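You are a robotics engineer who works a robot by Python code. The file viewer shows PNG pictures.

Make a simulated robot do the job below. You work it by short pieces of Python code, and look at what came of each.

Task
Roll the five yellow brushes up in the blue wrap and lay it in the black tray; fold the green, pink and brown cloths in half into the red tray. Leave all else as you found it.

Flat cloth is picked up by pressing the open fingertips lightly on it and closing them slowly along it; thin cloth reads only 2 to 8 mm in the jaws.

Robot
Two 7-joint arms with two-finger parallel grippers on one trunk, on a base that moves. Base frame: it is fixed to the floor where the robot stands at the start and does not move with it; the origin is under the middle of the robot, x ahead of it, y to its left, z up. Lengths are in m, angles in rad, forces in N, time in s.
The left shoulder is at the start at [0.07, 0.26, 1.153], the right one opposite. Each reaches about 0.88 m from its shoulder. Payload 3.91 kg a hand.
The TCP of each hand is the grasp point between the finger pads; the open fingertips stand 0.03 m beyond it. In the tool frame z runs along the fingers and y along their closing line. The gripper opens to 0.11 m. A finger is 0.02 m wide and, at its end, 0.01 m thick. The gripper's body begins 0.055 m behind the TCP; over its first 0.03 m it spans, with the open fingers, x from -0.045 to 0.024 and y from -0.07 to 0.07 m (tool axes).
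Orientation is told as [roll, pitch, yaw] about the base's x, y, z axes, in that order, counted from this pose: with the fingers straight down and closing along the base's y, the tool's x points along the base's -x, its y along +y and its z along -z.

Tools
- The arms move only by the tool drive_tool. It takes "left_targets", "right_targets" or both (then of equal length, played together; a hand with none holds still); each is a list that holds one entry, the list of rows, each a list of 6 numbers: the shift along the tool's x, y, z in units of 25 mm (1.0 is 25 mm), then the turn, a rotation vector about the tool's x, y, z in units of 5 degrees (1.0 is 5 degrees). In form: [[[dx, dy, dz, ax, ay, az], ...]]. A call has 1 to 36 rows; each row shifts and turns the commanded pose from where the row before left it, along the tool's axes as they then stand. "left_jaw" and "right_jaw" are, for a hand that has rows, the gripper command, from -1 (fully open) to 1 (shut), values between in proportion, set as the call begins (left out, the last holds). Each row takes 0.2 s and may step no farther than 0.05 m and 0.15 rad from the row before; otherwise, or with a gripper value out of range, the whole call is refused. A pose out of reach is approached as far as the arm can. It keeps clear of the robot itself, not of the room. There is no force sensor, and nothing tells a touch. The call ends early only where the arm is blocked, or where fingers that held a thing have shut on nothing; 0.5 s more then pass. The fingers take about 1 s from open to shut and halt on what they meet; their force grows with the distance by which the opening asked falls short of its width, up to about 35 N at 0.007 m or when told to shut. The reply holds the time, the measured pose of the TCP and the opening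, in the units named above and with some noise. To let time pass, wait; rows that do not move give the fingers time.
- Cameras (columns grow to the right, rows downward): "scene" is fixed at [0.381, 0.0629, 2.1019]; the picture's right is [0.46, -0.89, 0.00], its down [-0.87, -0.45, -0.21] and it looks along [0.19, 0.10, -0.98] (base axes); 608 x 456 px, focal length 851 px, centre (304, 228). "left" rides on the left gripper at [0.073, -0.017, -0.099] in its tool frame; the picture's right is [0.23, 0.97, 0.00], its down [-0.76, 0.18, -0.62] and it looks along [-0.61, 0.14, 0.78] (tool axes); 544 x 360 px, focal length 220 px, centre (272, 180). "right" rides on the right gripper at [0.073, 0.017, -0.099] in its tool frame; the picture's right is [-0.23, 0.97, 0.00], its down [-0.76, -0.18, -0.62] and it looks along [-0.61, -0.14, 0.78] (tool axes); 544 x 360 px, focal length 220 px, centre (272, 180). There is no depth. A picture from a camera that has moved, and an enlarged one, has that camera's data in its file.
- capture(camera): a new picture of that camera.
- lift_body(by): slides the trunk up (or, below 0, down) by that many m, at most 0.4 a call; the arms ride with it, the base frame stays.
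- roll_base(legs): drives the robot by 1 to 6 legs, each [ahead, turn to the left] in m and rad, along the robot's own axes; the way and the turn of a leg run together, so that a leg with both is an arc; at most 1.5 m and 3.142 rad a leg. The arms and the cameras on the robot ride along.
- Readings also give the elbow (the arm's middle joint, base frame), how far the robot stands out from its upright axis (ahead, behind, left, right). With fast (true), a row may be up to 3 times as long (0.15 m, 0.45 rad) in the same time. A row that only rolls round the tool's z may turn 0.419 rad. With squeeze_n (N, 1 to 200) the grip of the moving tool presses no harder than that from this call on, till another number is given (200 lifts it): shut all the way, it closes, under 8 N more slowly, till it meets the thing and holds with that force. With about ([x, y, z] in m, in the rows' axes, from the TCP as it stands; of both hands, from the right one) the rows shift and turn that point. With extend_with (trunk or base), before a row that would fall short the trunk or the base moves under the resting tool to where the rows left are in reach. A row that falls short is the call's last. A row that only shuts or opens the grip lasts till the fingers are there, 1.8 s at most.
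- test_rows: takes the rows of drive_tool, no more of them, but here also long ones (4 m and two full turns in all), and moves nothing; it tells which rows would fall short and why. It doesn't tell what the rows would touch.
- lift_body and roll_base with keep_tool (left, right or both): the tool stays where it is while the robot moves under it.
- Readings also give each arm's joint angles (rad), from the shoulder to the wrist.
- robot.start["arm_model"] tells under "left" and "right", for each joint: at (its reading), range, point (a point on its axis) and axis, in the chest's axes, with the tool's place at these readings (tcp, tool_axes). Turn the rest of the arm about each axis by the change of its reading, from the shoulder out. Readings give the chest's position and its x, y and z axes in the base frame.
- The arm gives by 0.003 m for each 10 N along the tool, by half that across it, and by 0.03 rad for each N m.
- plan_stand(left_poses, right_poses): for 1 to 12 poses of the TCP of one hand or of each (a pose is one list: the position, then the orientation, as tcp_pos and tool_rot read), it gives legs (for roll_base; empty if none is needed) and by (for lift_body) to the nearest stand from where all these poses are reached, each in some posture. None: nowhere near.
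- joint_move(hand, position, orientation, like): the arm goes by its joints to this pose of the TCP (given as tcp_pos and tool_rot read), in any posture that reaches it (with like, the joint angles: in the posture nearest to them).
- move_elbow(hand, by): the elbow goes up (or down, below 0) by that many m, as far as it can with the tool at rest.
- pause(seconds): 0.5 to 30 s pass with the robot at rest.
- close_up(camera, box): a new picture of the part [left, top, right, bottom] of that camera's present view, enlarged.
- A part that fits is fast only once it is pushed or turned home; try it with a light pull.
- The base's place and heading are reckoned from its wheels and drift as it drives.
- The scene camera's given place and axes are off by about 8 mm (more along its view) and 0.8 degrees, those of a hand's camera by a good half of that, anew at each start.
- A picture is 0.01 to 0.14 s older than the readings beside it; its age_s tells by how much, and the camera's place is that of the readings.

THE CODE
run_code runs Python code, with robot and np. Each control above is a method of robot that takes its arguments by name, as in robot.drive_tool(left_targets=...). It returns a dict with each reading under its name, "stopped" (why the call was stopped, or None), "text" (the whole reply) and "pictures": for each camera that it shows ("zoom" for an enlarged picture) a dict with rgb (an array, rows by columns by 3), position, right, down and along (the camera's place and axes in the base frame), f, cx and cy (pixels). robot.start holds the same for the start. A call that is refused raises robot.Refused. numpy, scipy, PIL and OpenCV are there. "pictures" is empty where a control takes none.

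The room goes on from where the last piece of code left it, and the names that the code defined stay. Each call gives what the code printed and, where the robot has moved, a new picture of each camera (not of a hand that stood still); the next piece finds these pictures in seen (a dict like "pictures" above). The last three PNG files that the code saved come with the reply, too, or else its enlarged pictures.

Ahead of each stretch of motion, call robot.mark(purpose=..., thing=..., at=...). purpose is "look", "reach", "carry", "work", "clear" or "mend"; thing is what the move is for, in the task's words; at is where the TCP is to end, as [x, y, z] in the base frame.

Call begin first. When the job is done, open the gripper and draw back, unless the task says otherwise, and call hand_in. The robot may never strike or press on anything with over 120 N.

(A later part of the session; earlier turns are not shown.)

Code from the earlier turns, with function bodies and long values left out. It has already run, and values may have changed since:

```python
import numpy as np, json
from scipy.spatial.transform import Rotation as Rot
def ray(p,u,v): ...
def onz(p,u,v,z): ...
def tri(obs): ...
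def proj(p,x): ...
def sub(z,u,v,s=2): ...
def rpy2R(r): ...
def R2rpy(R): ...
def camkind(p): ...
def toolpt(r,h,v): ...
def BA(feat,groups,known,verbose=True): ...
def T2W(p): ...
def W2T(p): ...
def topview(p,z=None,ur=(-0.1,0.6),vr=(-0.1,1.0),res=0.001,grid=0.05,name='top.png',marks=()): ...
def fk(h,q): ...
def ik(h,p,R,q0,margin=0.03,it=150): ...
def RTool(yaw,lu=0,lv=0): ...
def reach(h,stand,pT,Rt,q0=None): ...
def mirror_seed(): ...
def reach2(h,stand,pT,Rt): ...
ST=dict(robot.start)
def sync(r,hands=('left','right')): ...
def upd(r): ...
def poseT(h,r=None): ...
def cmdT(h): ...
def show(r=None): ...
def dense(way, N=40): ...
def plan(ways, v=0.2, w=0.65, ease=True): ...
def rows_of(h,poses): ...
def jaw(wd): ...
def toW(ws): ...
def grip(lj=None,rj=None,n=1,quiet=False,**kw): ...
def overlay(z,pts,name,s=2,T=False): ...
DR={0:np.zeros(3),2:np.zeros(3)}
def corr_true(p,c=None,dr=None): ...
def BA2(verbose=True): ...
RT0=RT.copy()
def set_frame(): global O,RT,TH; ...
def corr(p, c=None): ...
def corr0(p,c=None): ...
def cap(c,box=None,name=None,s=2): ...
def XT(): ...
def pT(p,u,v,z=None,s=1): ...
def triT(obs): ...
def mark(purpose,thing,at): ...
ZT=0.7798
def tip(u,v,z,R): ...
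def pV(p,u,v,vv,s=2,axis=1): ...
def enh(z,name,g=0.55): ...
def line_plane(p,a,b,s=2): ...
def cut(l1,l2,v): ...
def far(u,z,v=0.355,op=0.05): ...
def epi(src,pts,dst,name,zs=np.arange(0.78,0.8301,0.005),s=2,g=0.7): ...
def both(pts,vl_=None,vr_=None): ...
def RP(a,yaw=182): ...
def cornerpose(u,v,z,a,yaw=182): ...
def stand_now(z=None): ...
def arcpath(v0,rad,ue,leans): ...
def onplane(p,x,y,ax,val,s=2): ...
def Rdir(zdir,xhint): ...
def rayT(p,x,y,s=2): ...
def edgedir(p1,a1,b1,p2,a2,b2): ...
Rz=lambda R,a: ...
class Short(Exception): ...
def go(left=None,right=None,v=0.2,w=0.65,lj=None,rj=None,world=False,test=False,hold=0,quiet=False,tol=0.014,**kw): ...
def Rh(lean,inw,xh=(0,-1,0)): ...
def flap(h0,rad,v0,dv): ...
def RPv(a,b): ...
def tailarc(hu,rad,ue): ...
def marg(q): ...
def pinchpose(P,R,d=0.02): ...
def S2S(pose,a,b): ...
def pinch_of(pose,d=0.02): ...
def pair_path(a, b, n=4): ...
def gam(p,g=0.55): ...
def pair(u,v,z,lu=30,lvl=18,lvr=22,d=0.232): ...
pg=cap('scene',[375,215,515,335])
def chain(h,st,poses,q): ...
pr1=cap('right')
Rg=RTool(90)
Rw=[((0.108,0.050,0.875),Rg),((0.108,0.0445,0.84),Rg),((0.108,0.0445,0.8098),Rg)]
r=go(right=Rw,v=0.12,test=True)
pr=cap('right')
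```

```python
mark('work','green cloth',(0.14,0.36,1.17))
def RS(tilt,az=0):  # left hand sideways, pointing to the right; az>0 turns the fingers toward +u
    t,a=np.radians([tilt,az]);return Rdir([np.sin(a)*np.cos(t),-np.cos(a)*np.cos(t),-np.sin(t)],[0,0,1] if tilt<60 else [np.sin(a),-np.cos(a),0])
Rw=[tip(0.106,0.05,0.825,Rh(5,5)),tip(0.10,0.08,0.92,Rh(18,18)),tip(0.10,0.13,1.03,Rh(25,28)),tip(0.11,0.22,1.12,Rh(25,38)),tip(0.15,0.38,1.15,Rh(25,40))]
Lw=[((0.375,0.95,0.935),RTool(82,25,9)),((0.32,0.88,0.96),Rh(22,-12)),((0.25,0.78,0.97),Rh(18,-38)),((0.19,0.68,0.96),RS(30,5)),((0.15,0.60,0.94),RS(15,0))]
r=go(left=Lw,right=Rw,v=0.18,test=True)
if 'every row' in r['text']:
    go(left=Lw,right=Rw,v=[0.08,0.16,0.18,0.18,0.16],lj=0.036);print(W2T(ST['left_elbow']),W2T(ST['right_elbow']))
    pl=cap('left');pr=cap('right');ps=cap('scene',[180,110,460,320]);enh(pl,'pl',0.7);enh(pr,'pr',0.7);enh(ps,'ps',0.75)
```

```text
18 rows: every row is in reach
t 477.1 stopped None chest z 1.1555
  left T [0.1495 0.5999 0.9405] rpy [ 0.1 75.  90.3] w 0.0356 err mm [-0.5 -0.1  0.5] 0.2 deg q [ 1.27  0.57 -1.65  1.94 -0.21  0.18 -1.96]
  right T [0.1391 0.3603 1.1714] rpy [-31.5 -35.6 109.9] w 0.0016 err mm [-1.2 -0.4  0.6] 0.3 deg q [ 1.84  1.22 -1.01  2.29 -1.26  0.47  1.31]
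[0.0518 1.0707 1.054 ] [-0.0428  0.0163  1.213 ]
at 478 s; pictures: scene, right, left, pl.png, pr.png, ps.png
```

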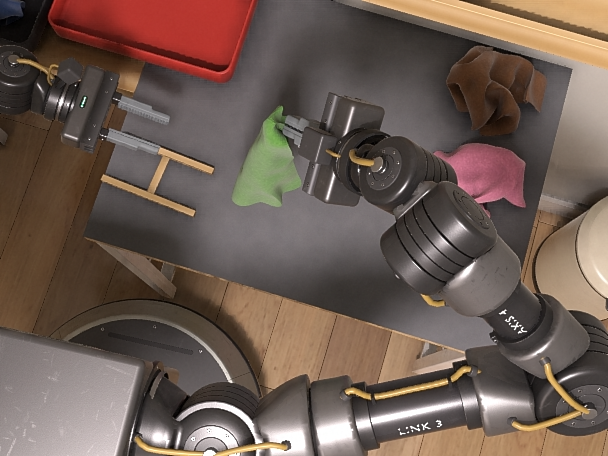

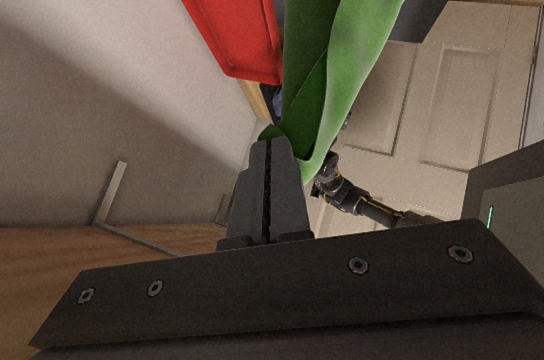

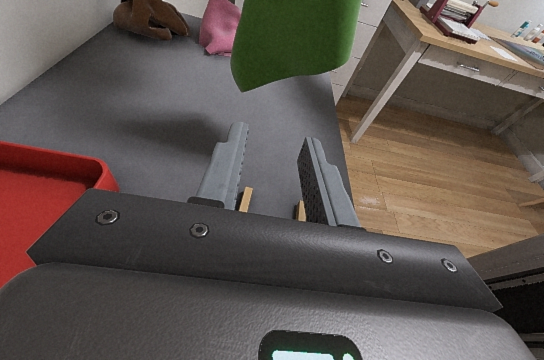

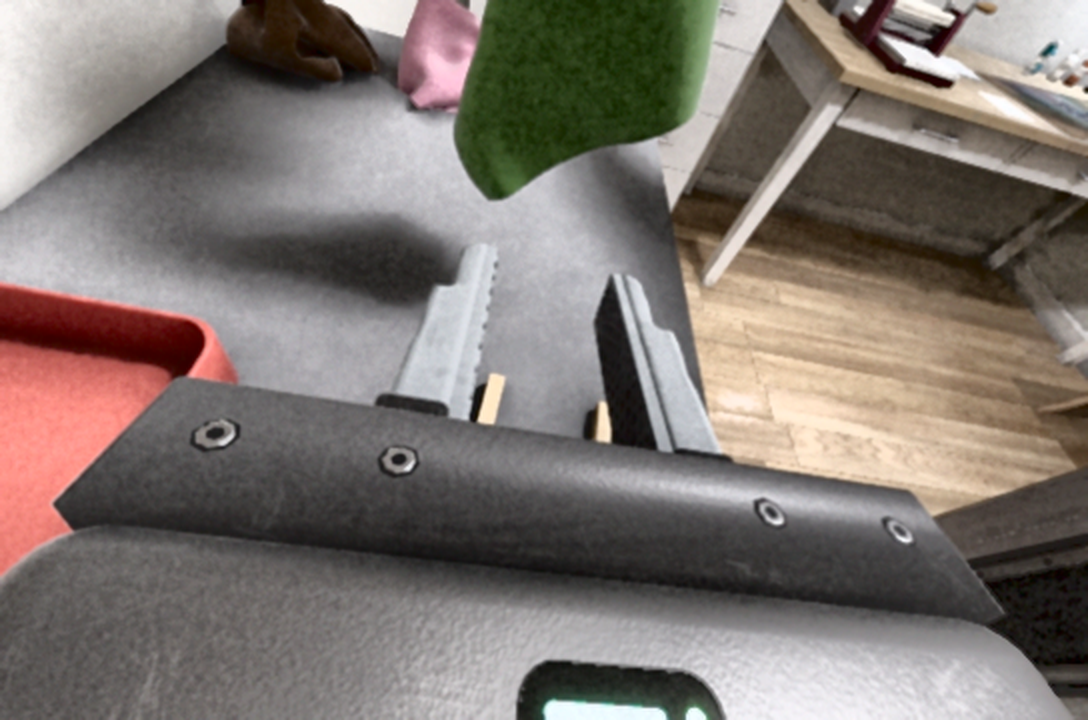

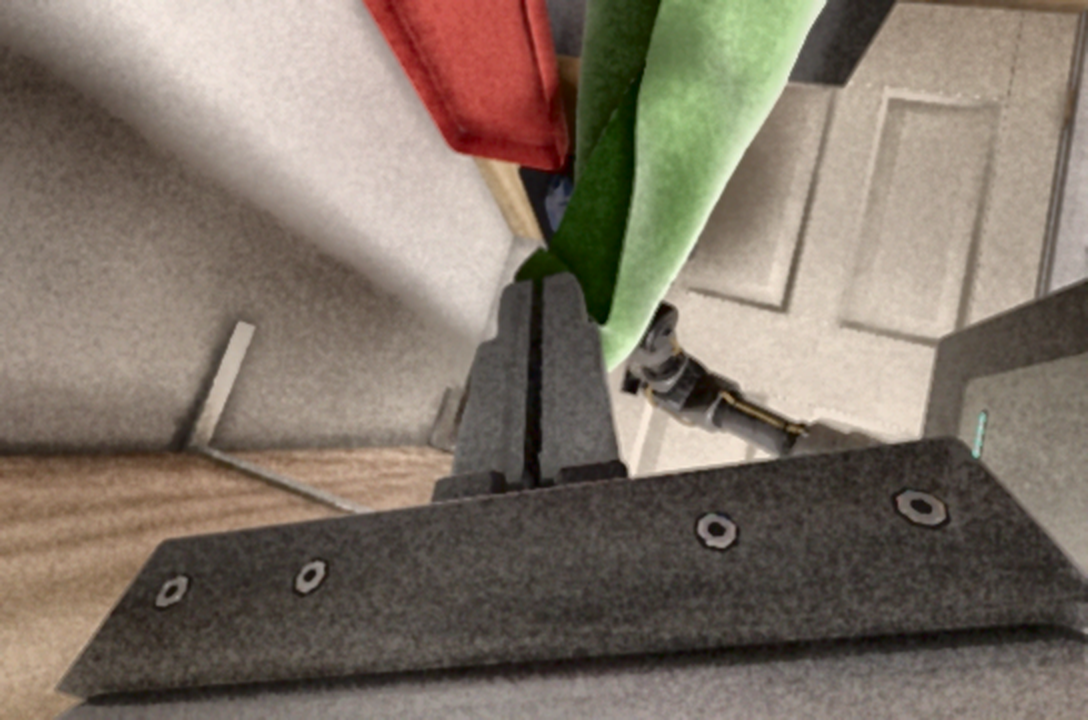

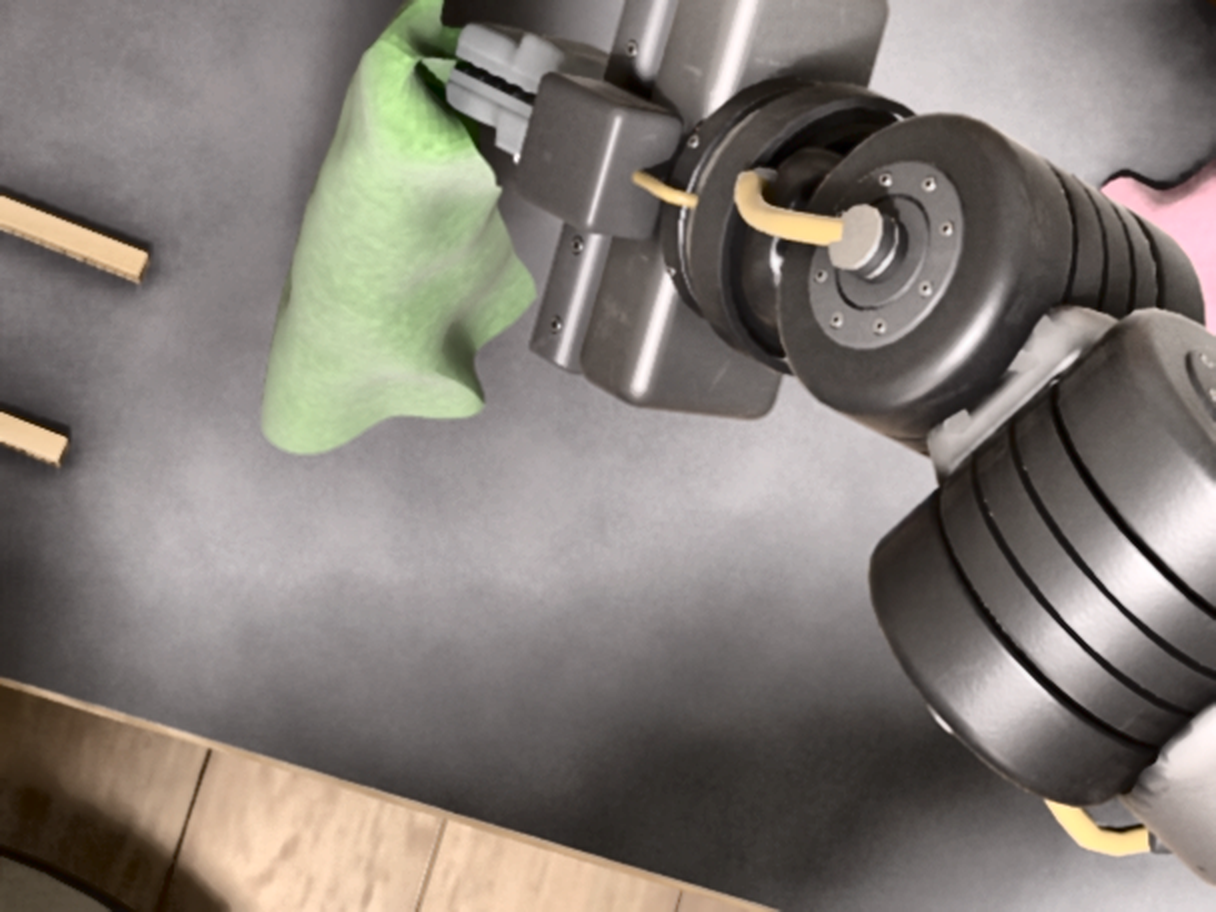

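```python
robot.pause(seconds=3)
pl=cap('left');pr=cap('right');ps=cap('scene',[200,85,360,225]);enh(pl,'pl',0.6);enh(pr,'pr',0.7);enh(ps,'ps',0.9)
```

```text
at 484 s; pictures: scene, pl.png, pr.png, ps.png
```

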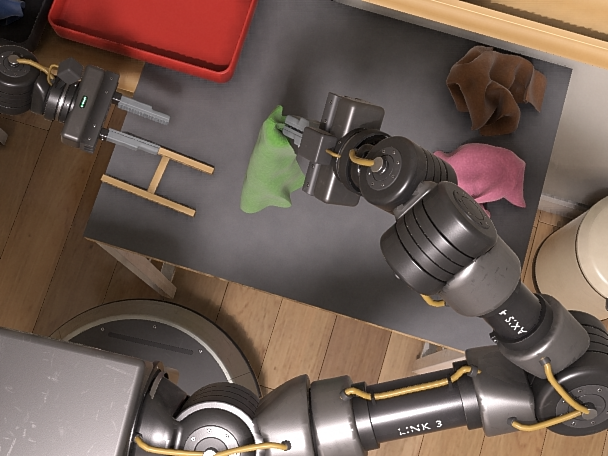

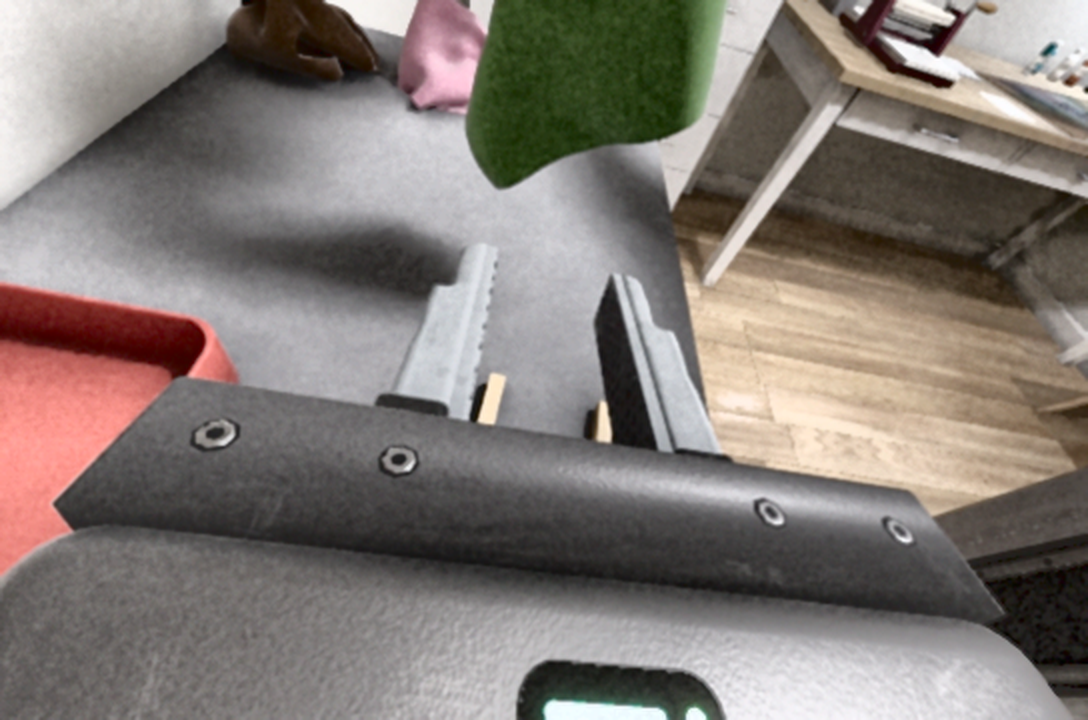

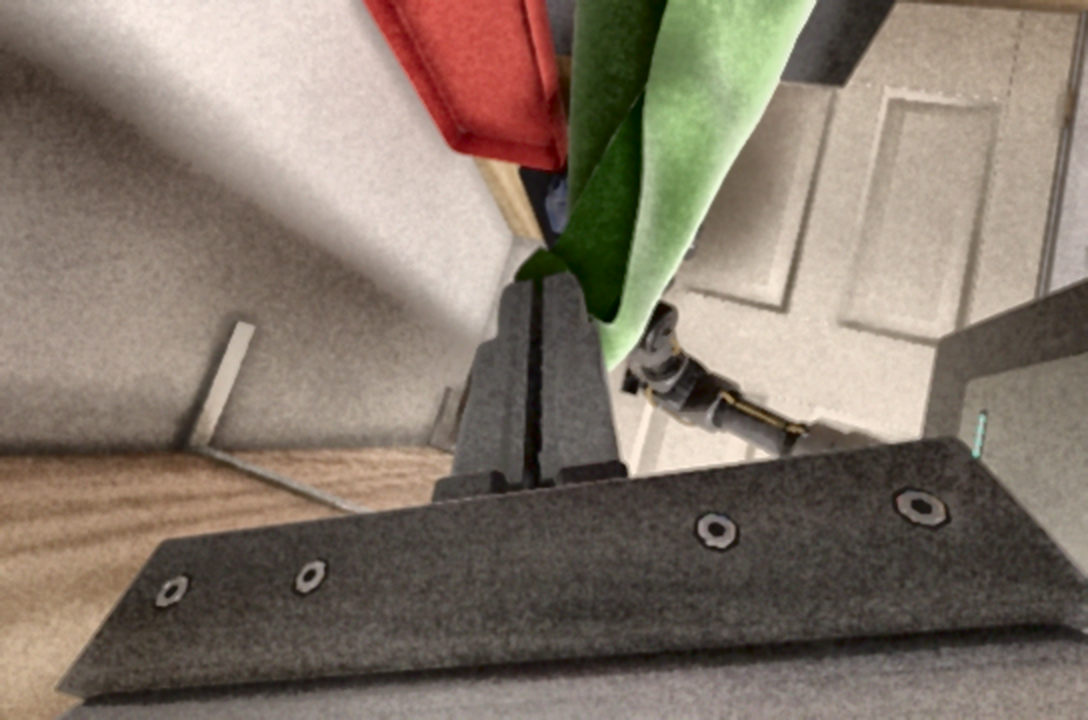

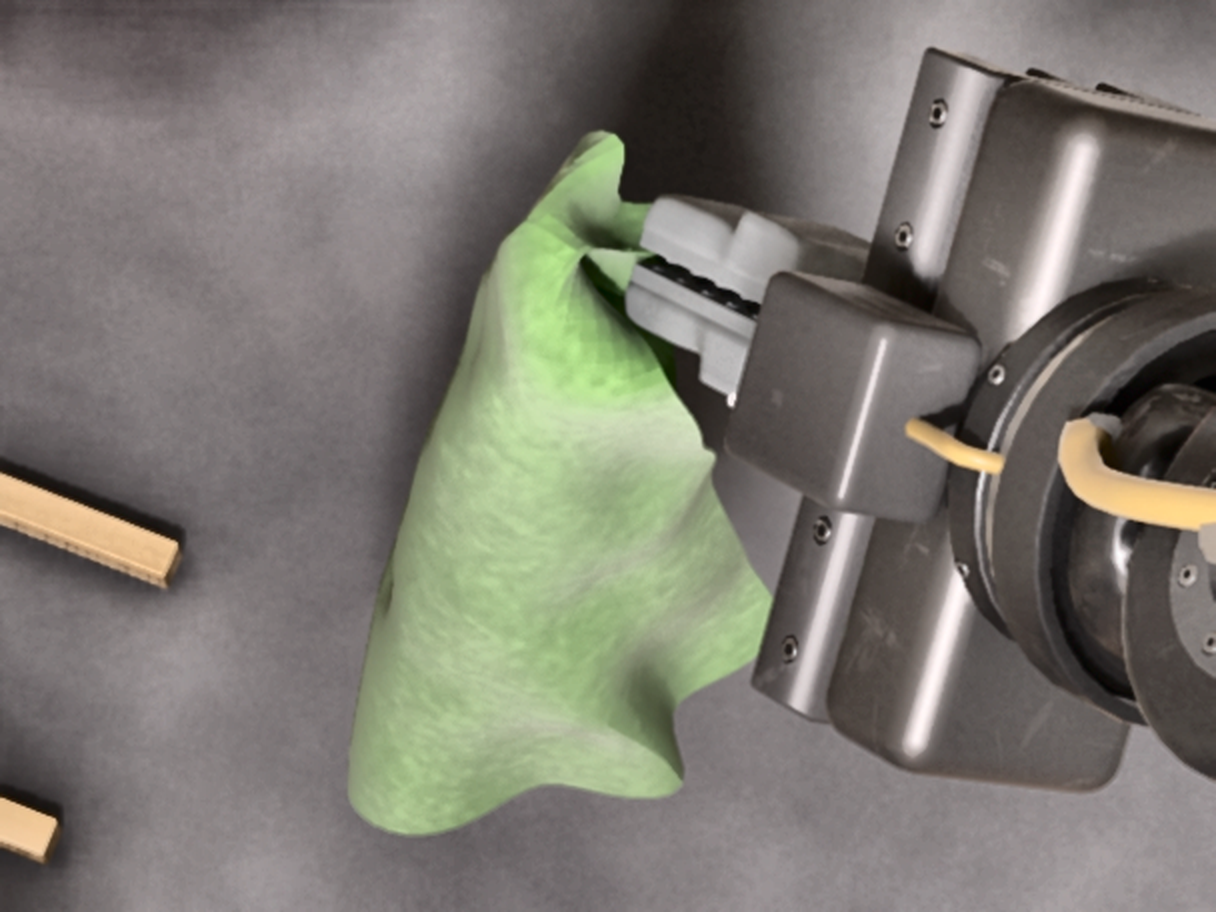

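```python
def RA(tilt,az,yaw):
    a=np.radians(az);return Rot.from_rotvec(np.radians(tilt)*np.array([np.sin(a),-np.cos(a),0])).as_matrix()@RTool(yaw)
Rn=poseT('right')[1];zn=Rn[:,2];t0=np.degrees(np.arccos(-zn[2]));a0=np.degrees(np.arctan2(zn[1],zn[0]))
y0=min(np.arange(60,130,0.5),key=lambda y:np.linalg.norm(RA(t0,a0,y)-Rn));print(t0,a0,y0)
for z in(0.93,0.96): print('B?',pT(ps,775,615,z,2),'near fold',pT(ps,400,832,z,2),pT(ps,682,790,z,2))
print('C',onplane(pl,500,188,1,0.39),onplane(pl,500,188,1,0.37))
st=stand_now();qR=np.array(ST['right_joint angles']);p0=np.array([0.15,0.38,1.15])
for P in[(0.15,0.38,1.125),(0.2,0.34,1.125),(0.2,0.42,1.125)]:
  for tl,az in[(12,30),(20,0),(30,0),(20,-40),(35,-30)]:
    o=[]
    for yaw in(-10,-25,-40,-55):
        q=qR
        for t in np.linspace(0.2,1,5):
            q,e,el=reach('right',st,*tip(*(p0+(np.array(P)-p0)*t),RA(t0+(tl-t0)*t,a0+(az-a0)*t,y0+(yaw-y0)*t)),q)
        o.append('%d:e%.3f q7 %.2f'%(yaw,e,q[6]))
    print(P,tl,az,o,np.round(el,2))
```

```text
46.103671928748206 63.35731700130497 99.5
B? [0.1504 0.3576 0.93  ] near fold [0.0804 0.4215 0.93  ] [0.107  0.3657 0.93  ]
B? [0.1428 0.3556 0.96  ] near fold [0.0745 0.4179 0.96  ] [0.1004 0.3635 0.96  ]
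C [0.176  0.39   0.8473] [0.1766 0.37   0.8344]
(0.15, 0.38, 1.125) 12 30 ['-10:e0.042 q7 2.97', '-25:e0.080 q7 2.97', '-40:e0.116 q7 2.97', '-55:e0.146 q7 2.97'] [0.   0.26 1.46]
(0.15, 0.38, 1.125) 20 0 ['-10:e0.064 q7 2.97', '-25:e0.103 q7 2.97', '-40:e0.141 q7 2.97', '-55:e0.175 q7 2.97'] [-0.01  0.25  1.46]
(0.15, 0.38, 1.125) 30 0 ['-10:e0.083 q7 2.97', '-25:e0.144 q7 2.97', '-40:e0.162 q7 2.97', '-55:e0.224 q7 2.97'] [-0.13 -0.02  1.22]
(0.15, 0.38, 1.125) 20 -40 ['-10:e0.059 q7 2.97', '-25:e0.097 q7 2.97', '-40:e0.133 q7 2.97', '-55:e0.179 q7 2.97'] [-0.02  0.39  1.48]
(0.15, 0.38, 1.125) 35 -30 ['-10:e0.123 q7 2.97', '-25:e0.168 q7 2.97', '-40:e0.210 q7 2.97', '-55:e0.248 q7 2.97'] [-0.14 -0.    1.27]
(0.2, 0.34, 1.125) 12 30 ['-10:e0.002 q7 2.97', '-25:e0.042 q7 2.97', '-40:e0.079 q7 2.97', '-55:e0.112 q7 2.97'] [0.02 0.22 1.43]
(0.2, 0.34, 1.125) 20 0 ['-10:e0.025 q7 2.97', '-25:e0.065 q7 2.97', '-40:e0.105 q7 2.97', '-55:e0.141 q7 2.97'] [0.   0.19 1.42]
(0.2, 0.34, 1.125) 30 0 ['-10:e0.044 q7 2.97', '-25:e0.083 q7 2.97', '-40:e0.123 q7 2.97', '-55:e0.163 q7 2.97'] [-0.02  0.1   1.36]
(0.2, 0.34, 1.125) 20 -40 ['-10:e0.023 q7 2.97', '-25:e0.063 q7 2.97', '-40:e0.101 q7 2.97', '-55:e0.144 q7 2.97'] [0.02 0.32 1.46]
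(0.2, 0.34, 1.125) 35 -30 ['-10:e0.062 q7 2.97', '-25:e0.101 q7 2.97', '-40:e0.141 q7 2.97', '-55:e0.181 q7 2.97'] [-0.    0.22  1.44]
(0.2, 0.42, 1.125) 12 30 ['-10:e0.032 q7 2.97', '-25:e0.070 q7 2.97', '-40:e0.105 q7 2.97', '-55:e0.132 q7 2.97'] [0.04 0.32 1.43]
(0.2, 0.42, 1.125) 20 0 ['-10:e0.054 q7 2.97', '-25:e0.094 q7 2.97', '-40:e0.131 q7 2.97', '-55:e0.162 q7 2.97'] [0.03 0.34 1.44]
(0.2, 0.42, 1.125) 30 0 ['-10:e0.075 q7 2.97', '-25:e0.115 q7 2.97', '-40:e0.155 q7 2.97', '-55:e0.192 q7 2.97'] [0.03 0.26 1.43]
(0.2, 0.42, 1.125) 20 -40 ['-10:e0.044 q7 2.97', '-25:e0.082 q7 2.97', '-40:e0.116 q7 2.97', '-55:e0.169 q7 2.97'] [0.03 0.38 1.45]
(0.2, 0.42, 1.125) 35 -30 ['-10:e0.084 q7 2.97', '-25:e0.124 q7 2.97', '-40:e0.162 q7 2.97', '-55:e0.196 q7 2.97'] [0.02 0.42 1.45]
at 484 s; pictures: none, as the robot has not moved
```

```python
r=robot.lift_body(by=0.11,keep_tool='both');upd(r);print(r['stopped']);show()
Rw=[tip(0.155,0.38,1.14,RA(28,60,120)),tip(0.16,0.38,1.13,RA(14,55,165)),tip(0.16,0.38,1.125,RA(10,55,225))]
r=go(right=Rw,v=0.1,w=0.55,test=True)
if 'every row' in r['text']:
    go(right=Rw,v=0.1,w=0.55,hold=5);print(W2T(ST['right_elbow']))
    pl=cap('left');pr=cap('right');ps=cap('scene',[200,85,360,225]);enh(pl,'pl',0.6);enh(pr,'pr',0.7);enh(ps,'ps',0.9)
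```

```text
None
t 486.1 stopped None chest z 1.2631
  left T [0.1493 0.5991 0.9398] rpy [ 0.2 75.  90.4] w 0.0356 err mm [-0.7 -0.9 -0.2] 0.2 deg q [ 1.11  0.51 -1.74  1.74 -0.11  0.27 -2.16]
  right T [0.1397 0.3599 1.1703] rpy [-31.5 -35.6 109.9] w 0.0016 err mm [-0.6 -0.9 -0.5] 0.3 deg q [ 1.59  1.33 -1.16  2.4  -1.04  0.22  1.17]
23 rows: every row is in reach
t 491.7 stopped None chest z 1.2649
  left T [0.1492 0.5992 0.9404] rpy [ 0.2 75.  90.4] w 0.0356 err mm [-0.8 -0.8  0.4] 0.2 deg q [ 1.1   0.51 -1.74  1.74 -0.11  0.28 -2.16]
  right T [0.1562 0.3752 1.1549] rpy [  -1.9    9.8 -135.1] w 0.0016 err mm [-0.9 -0.5  0.4] 0.1 deg q [ 2.21  0.81 -1.88  2.23 -1.27  0.35 -0.83]
[0.0365 0.1149 1.426 ]
at 492 s; pictures: scene, right, pl.png, pr.png, ps.png
```

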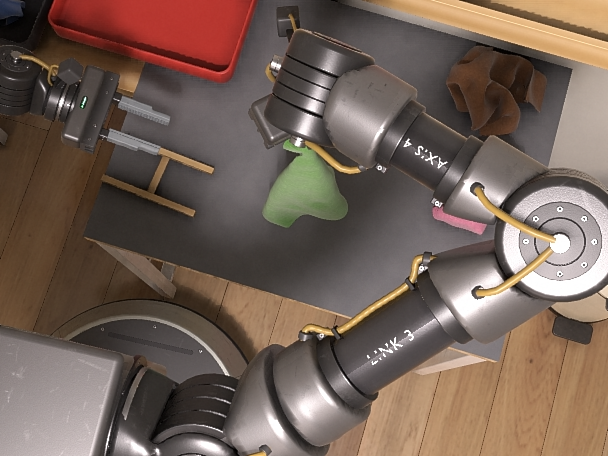

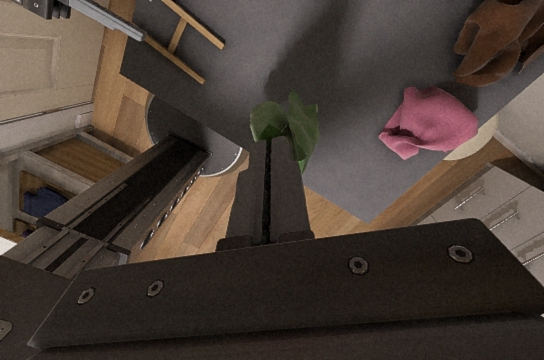

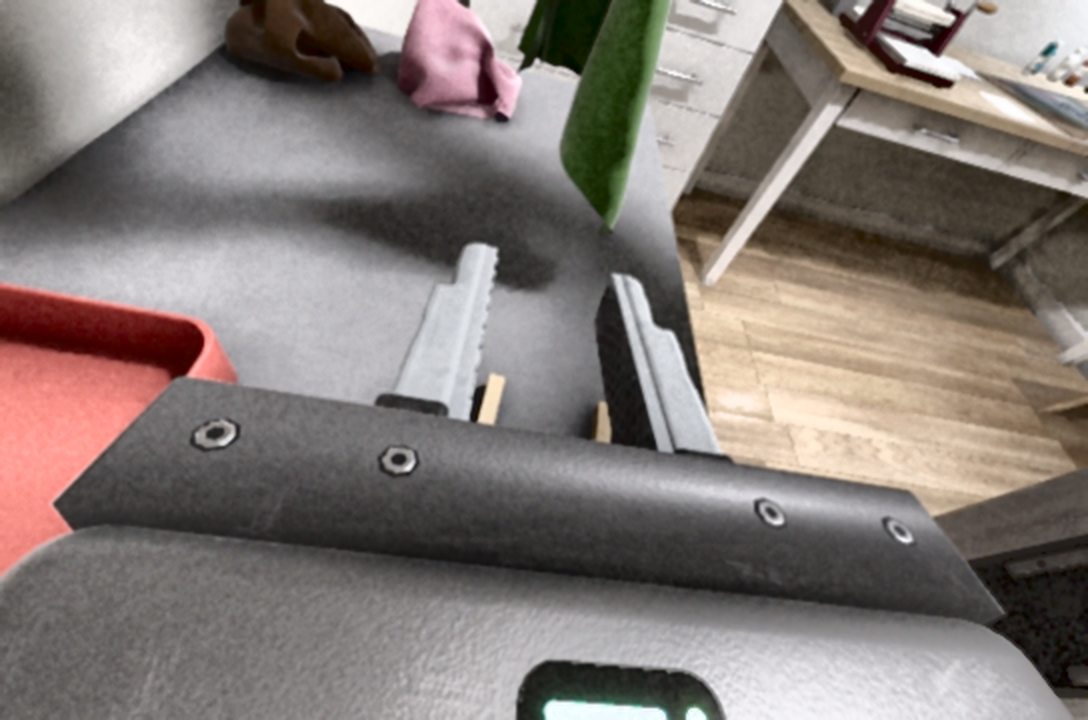

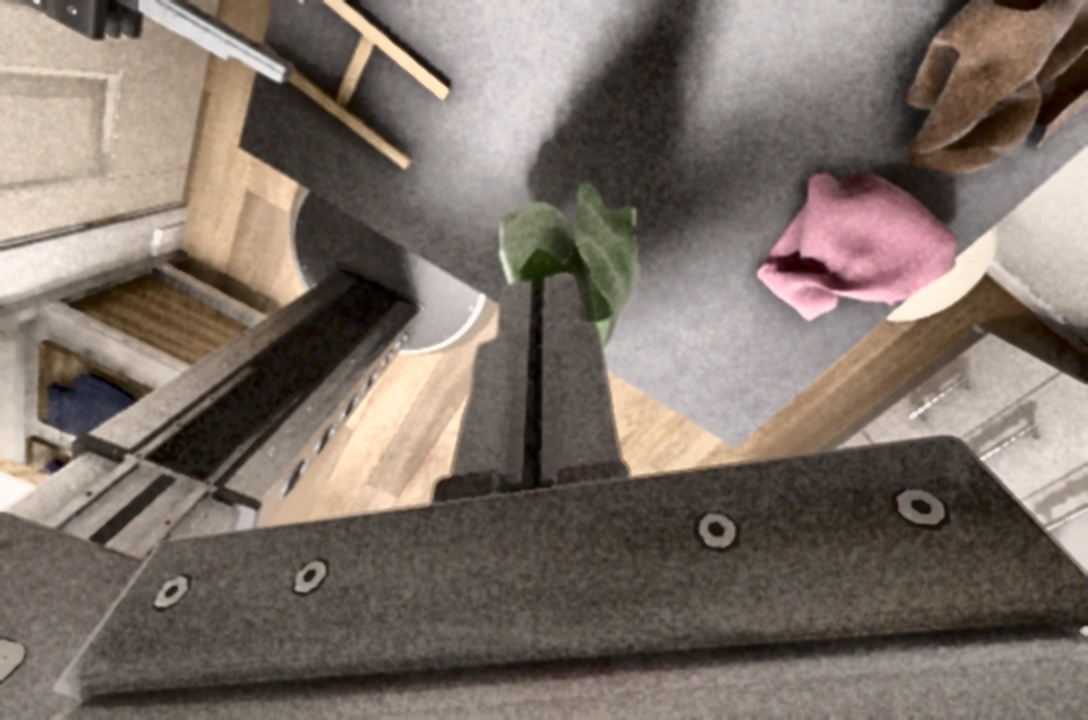

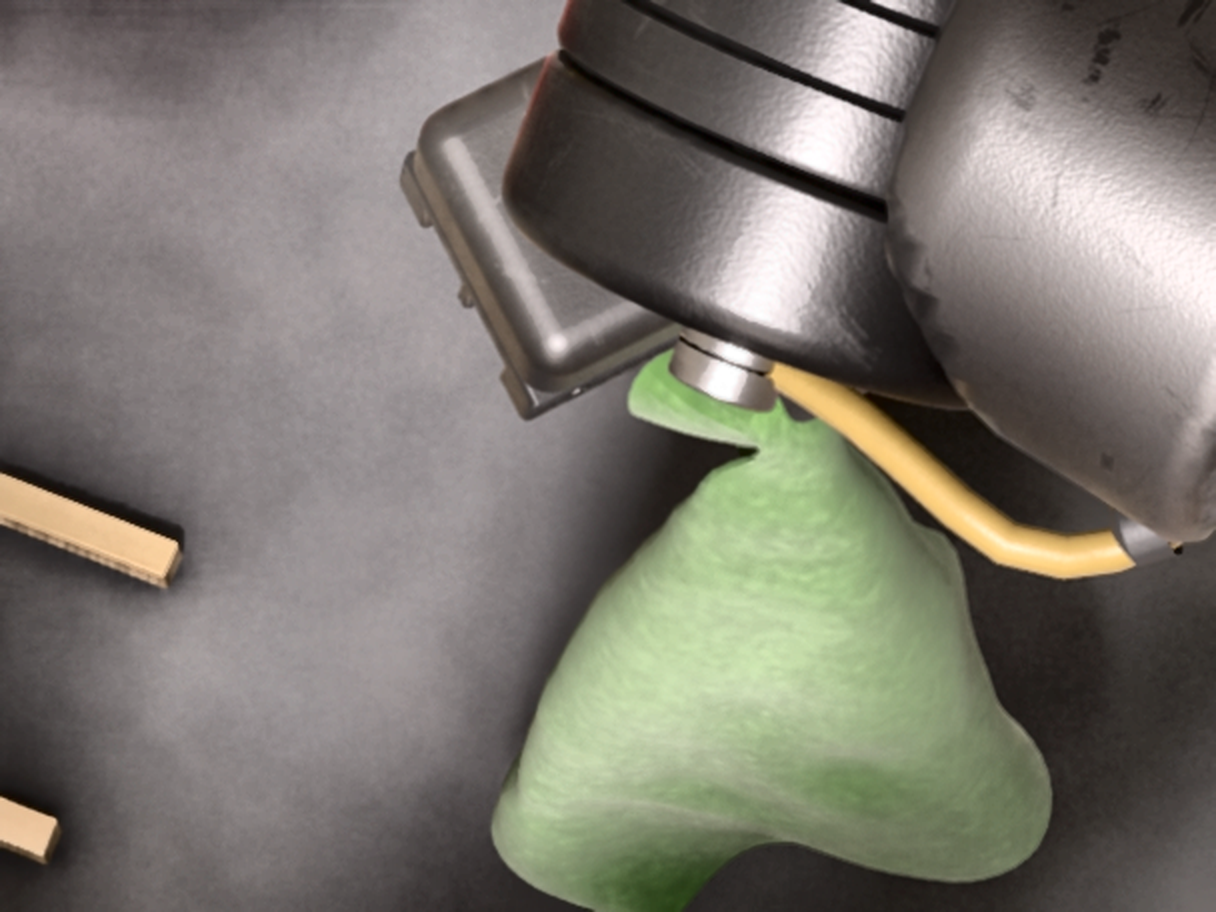

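```python
robot.pause(seconds=1.5)
zr=cap('right',[225,75,345,185]);zl=cap('left',[230,0,360,125]);enh(zr,'zr',0.6);enh(zl,'zl',0.5)
pr=cap('right');a=topview(gam(pr,0.6),z=0.91,ur=(0.04,0.30),vr=(0.25,0.51),res=0.0004,grid=0.02,name='tr.png')
```

```text
at 494 s; pictures: scene, zr.png, zl.png, tr.png
```

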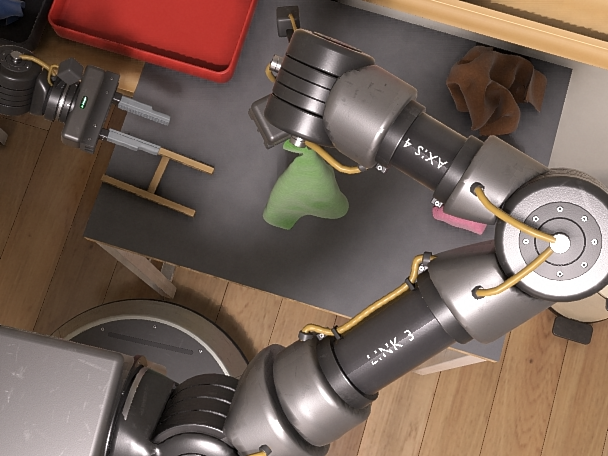

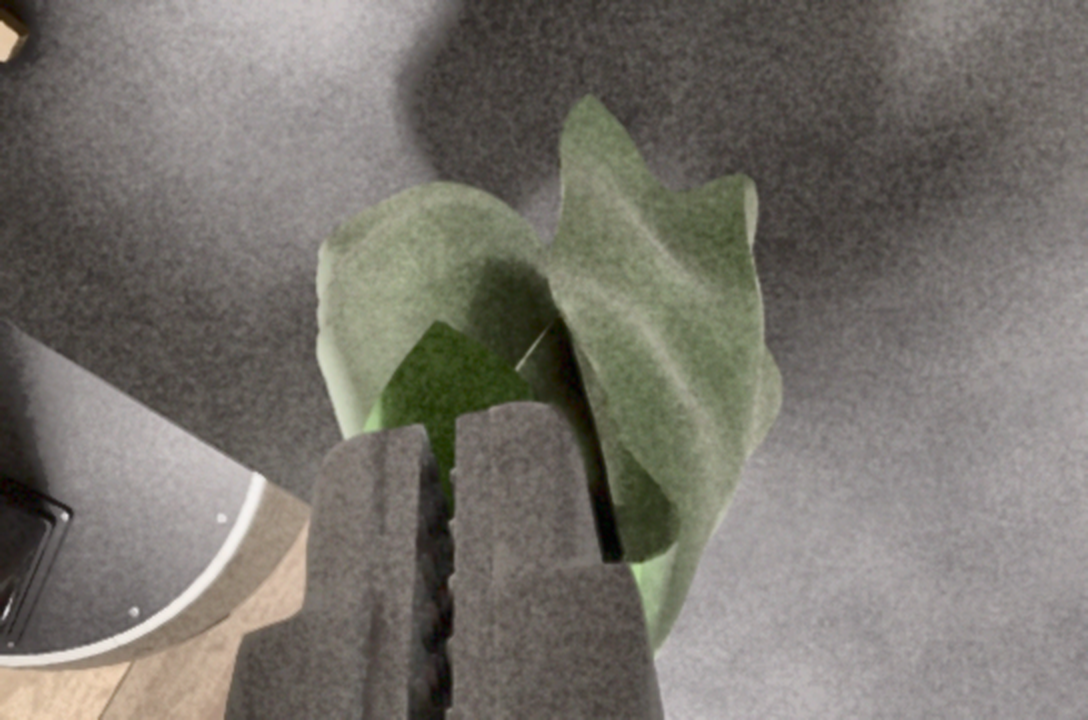

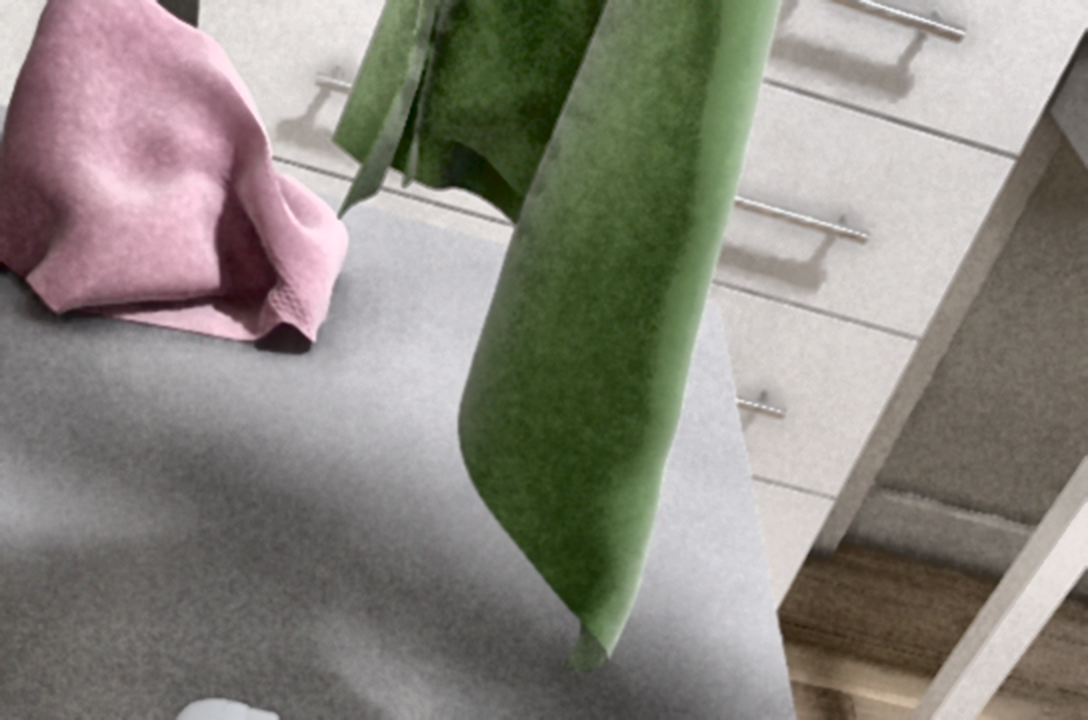

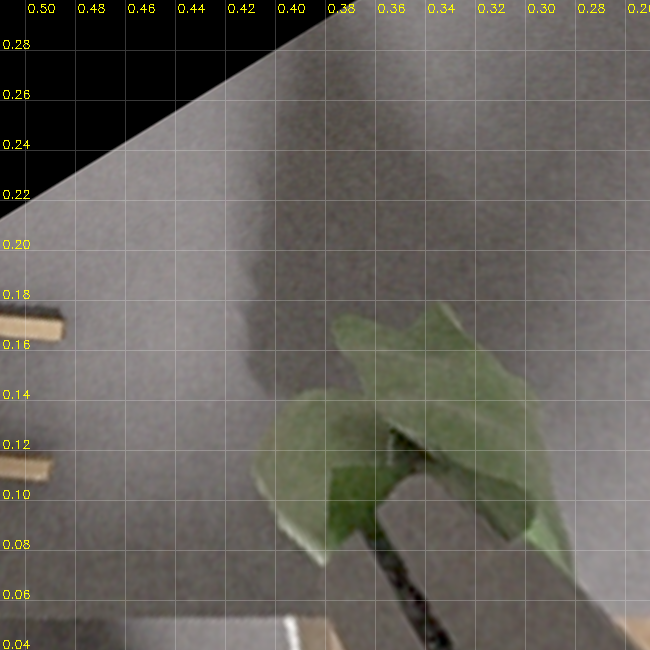

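```python
def t2(*o): return triT([(p,x/2,y/2) for p,x,y in o])
print('B',t2((zr,590,95),(zl,340,215)));print('fold',t2((zr,745,175),(zl,335,137)))
print('alt',t2((zr,590,95),(zl,405,185)),t2((zr,590,95),(zl,335,137)))
print('lobe',t2((zr,450,182),(zl,460,430)))
print('upper edge',edgedir(zr,(590,95),(555,270),zl,(340,215),(430,0)))
```

```text
B (array([0.1755, 0.376 , 0.9176]), array([0.0001, 0.0001]))
fold (array([0.1806, 0.3378, 0.9185]), array([0.0001, 0.0001]))
alt (array([0.1698, 0.3764, 0.9258]), array([0.0066, 0.0066])) (array([0.178 , 0.3771, 0.9319]), array([0.0009, 0.0009]))
lobe (array([0.1389, 0.3912, 0.8871]), array([0.0016, 0.0016]))
upper edge (array([-0.2519, -0.0767,  0.9647]), np.float64(0.897056687419863))
at 494 s; pictures: none, as the robot has not moved
```

```python
print('wave',t2((zr,680,190),(zl,405,185)))
mark('reach','green cloth',(0.171,0.382,0.935))
Rl=RS(10,-3)
Lw=[tip(0.168,0.48,0.94,RS(12,-2)),tip(0.174,0.405,0.936,Rl)]
r=go(left=Lw,v=0.12,test=True)
if 'every row' in r['text']:
    go(left=Lw,v=[0.15,0.1],lj=0.032)
    pl=cap('left');zr=cap('right',[205,55,345,185]);enh(pl,'pl',0.6);enh(zr,'zr',0.6)
```

```text
wave (array([0.1664, 0.3472, 0.9158]), array([0.0036, 0.0036]))
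9 rows: every row is in reach
t 495.8 stopped None chest z 1.2649
  left T [0.1748 0.434  0.9423] rpy [-0.9 79.8 86.2] w 0.0316 err mm [-0.8 -0.5  1.1] 0.3 deg q [ 1.06  0.08 -1.69  1.34 -0.1   0.34 -2.14]
  right T [0.1562 0.3754 1.155 ] rpy [  -1.9    9.8 -135.1] w 0.0016 err mm [-0.8 -0.3  0.5] 0.1 deg q [ 2.21  0.81 -1.88  2.23 -1.27  0.35 -0.83]
at 496 s; pictures: scene, left, pl.png, zr.png
```

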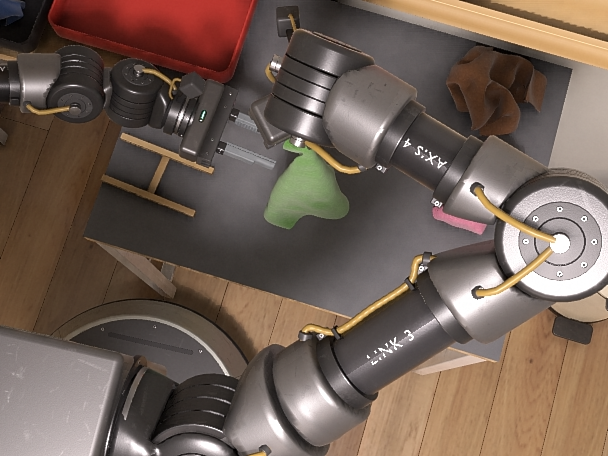

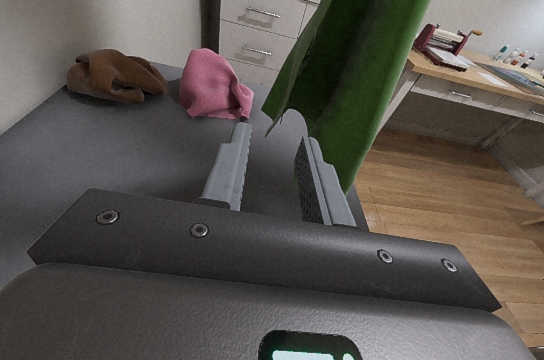

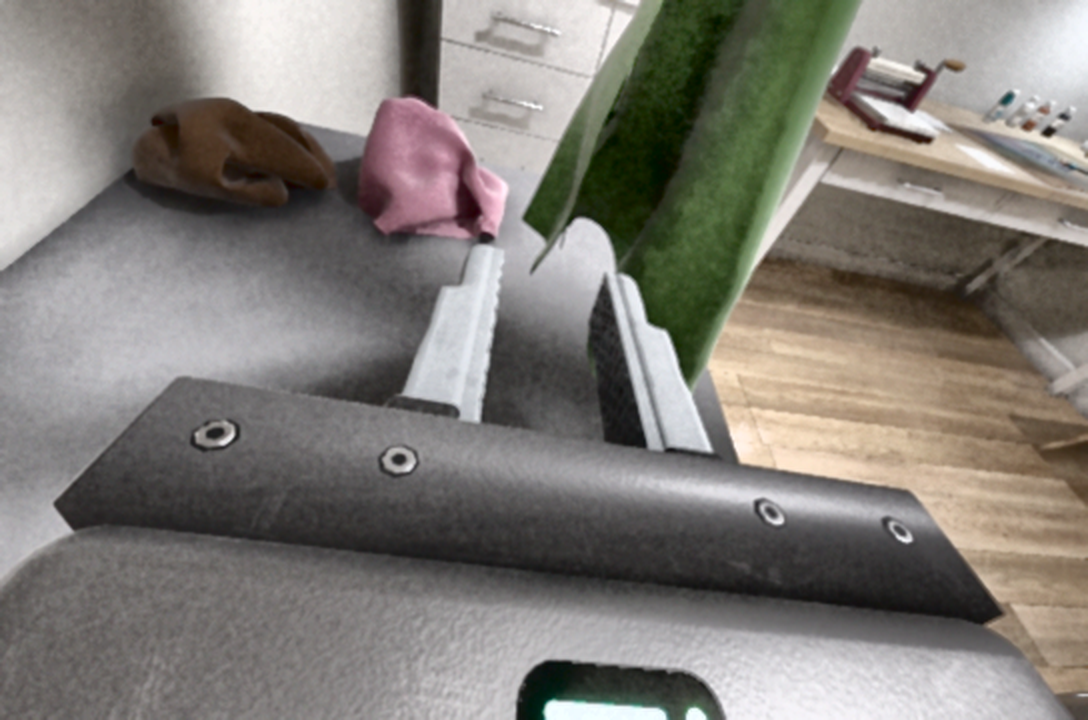

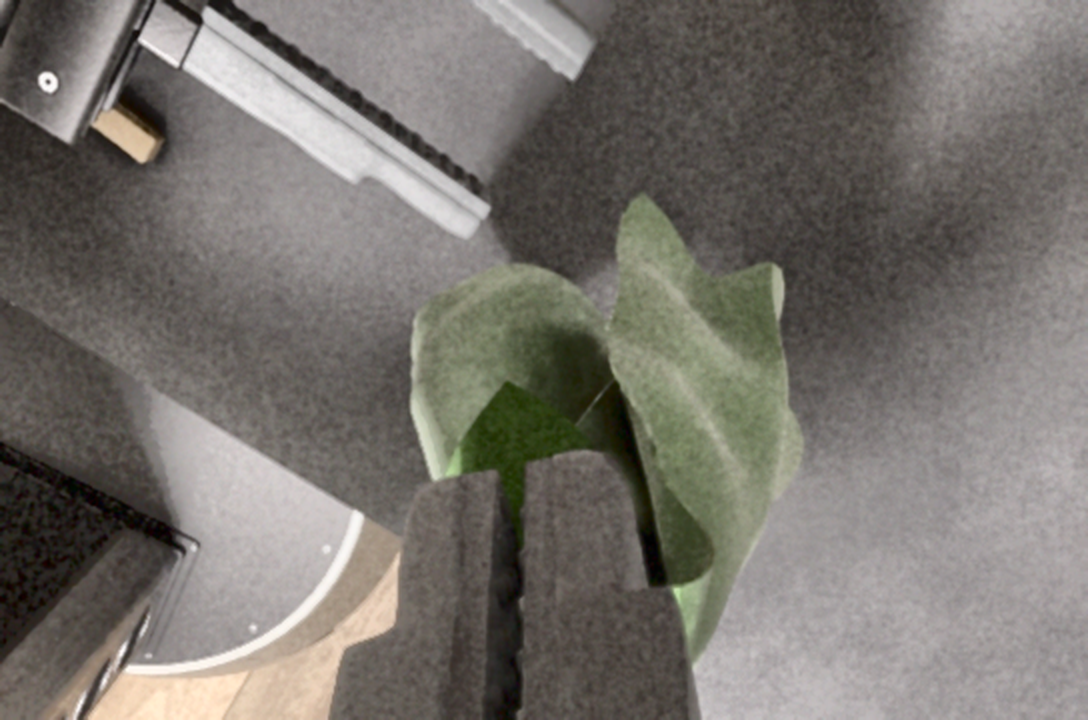

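```python
B,res=t2((zr,641,194),(pl,531,272));print(B,res)
tgt=B+[-0.002,-0.024,0.012]
go(left=[tip(*tgt,Rl)],v=0.06)
grip(lj=0,n=5,squeeze_n=15)
pl=cap('left');zr=cap('right',[205,55,345,185]);enh(pl,'pl',0.6);enh(zr,'zr',0.6)
```

```text
[0.1758 0.3753 0.9195] [0.0001 0.0001]
t 497.4 stopped None chest z 1.2649
  left T [0.1743 0.38   0.9371] rpy [-0.9 79.8 86.2] w 0.0316 err mm [-1.  -0.8  0.4] 0.3 deg q [ 1.04 -0.06 -1.7   1.18 -0.1   0.34 -2.14]
  right T [0.1563 0.3752 1.1549] rpy [  -1.9    9.8 -135.1] w 0.0016 err mm [-0.8 -0.6  0.4] 0.1 deg q [ 2.21  0.81 -1.88  2.23 -1.27  0.35 -0.83]
t 500.2 stopped None chest z 1.2649
  left T [0.1746 0.3805 0.9371] rpy [-1.1 80.  85.7] w 0.0022 err mm [-0.7 -0.3  0.4] 0.3 deg q [ 1.04 -0.06 -1.7   1.17 -0.1   0.36 -2.14]
  right T [0.1562 0.3751 1.1549] rpy [  -1.9    9.9 -135.3] w 0.0016 err mm [-0.8 -0.6  0.4] 0.2 deg q [ 2.21  0.81 -1.88  2.23 -1.27  0.35 -0.83]
at 500 s; pictures: scene, left, pl.png, zr.png
```

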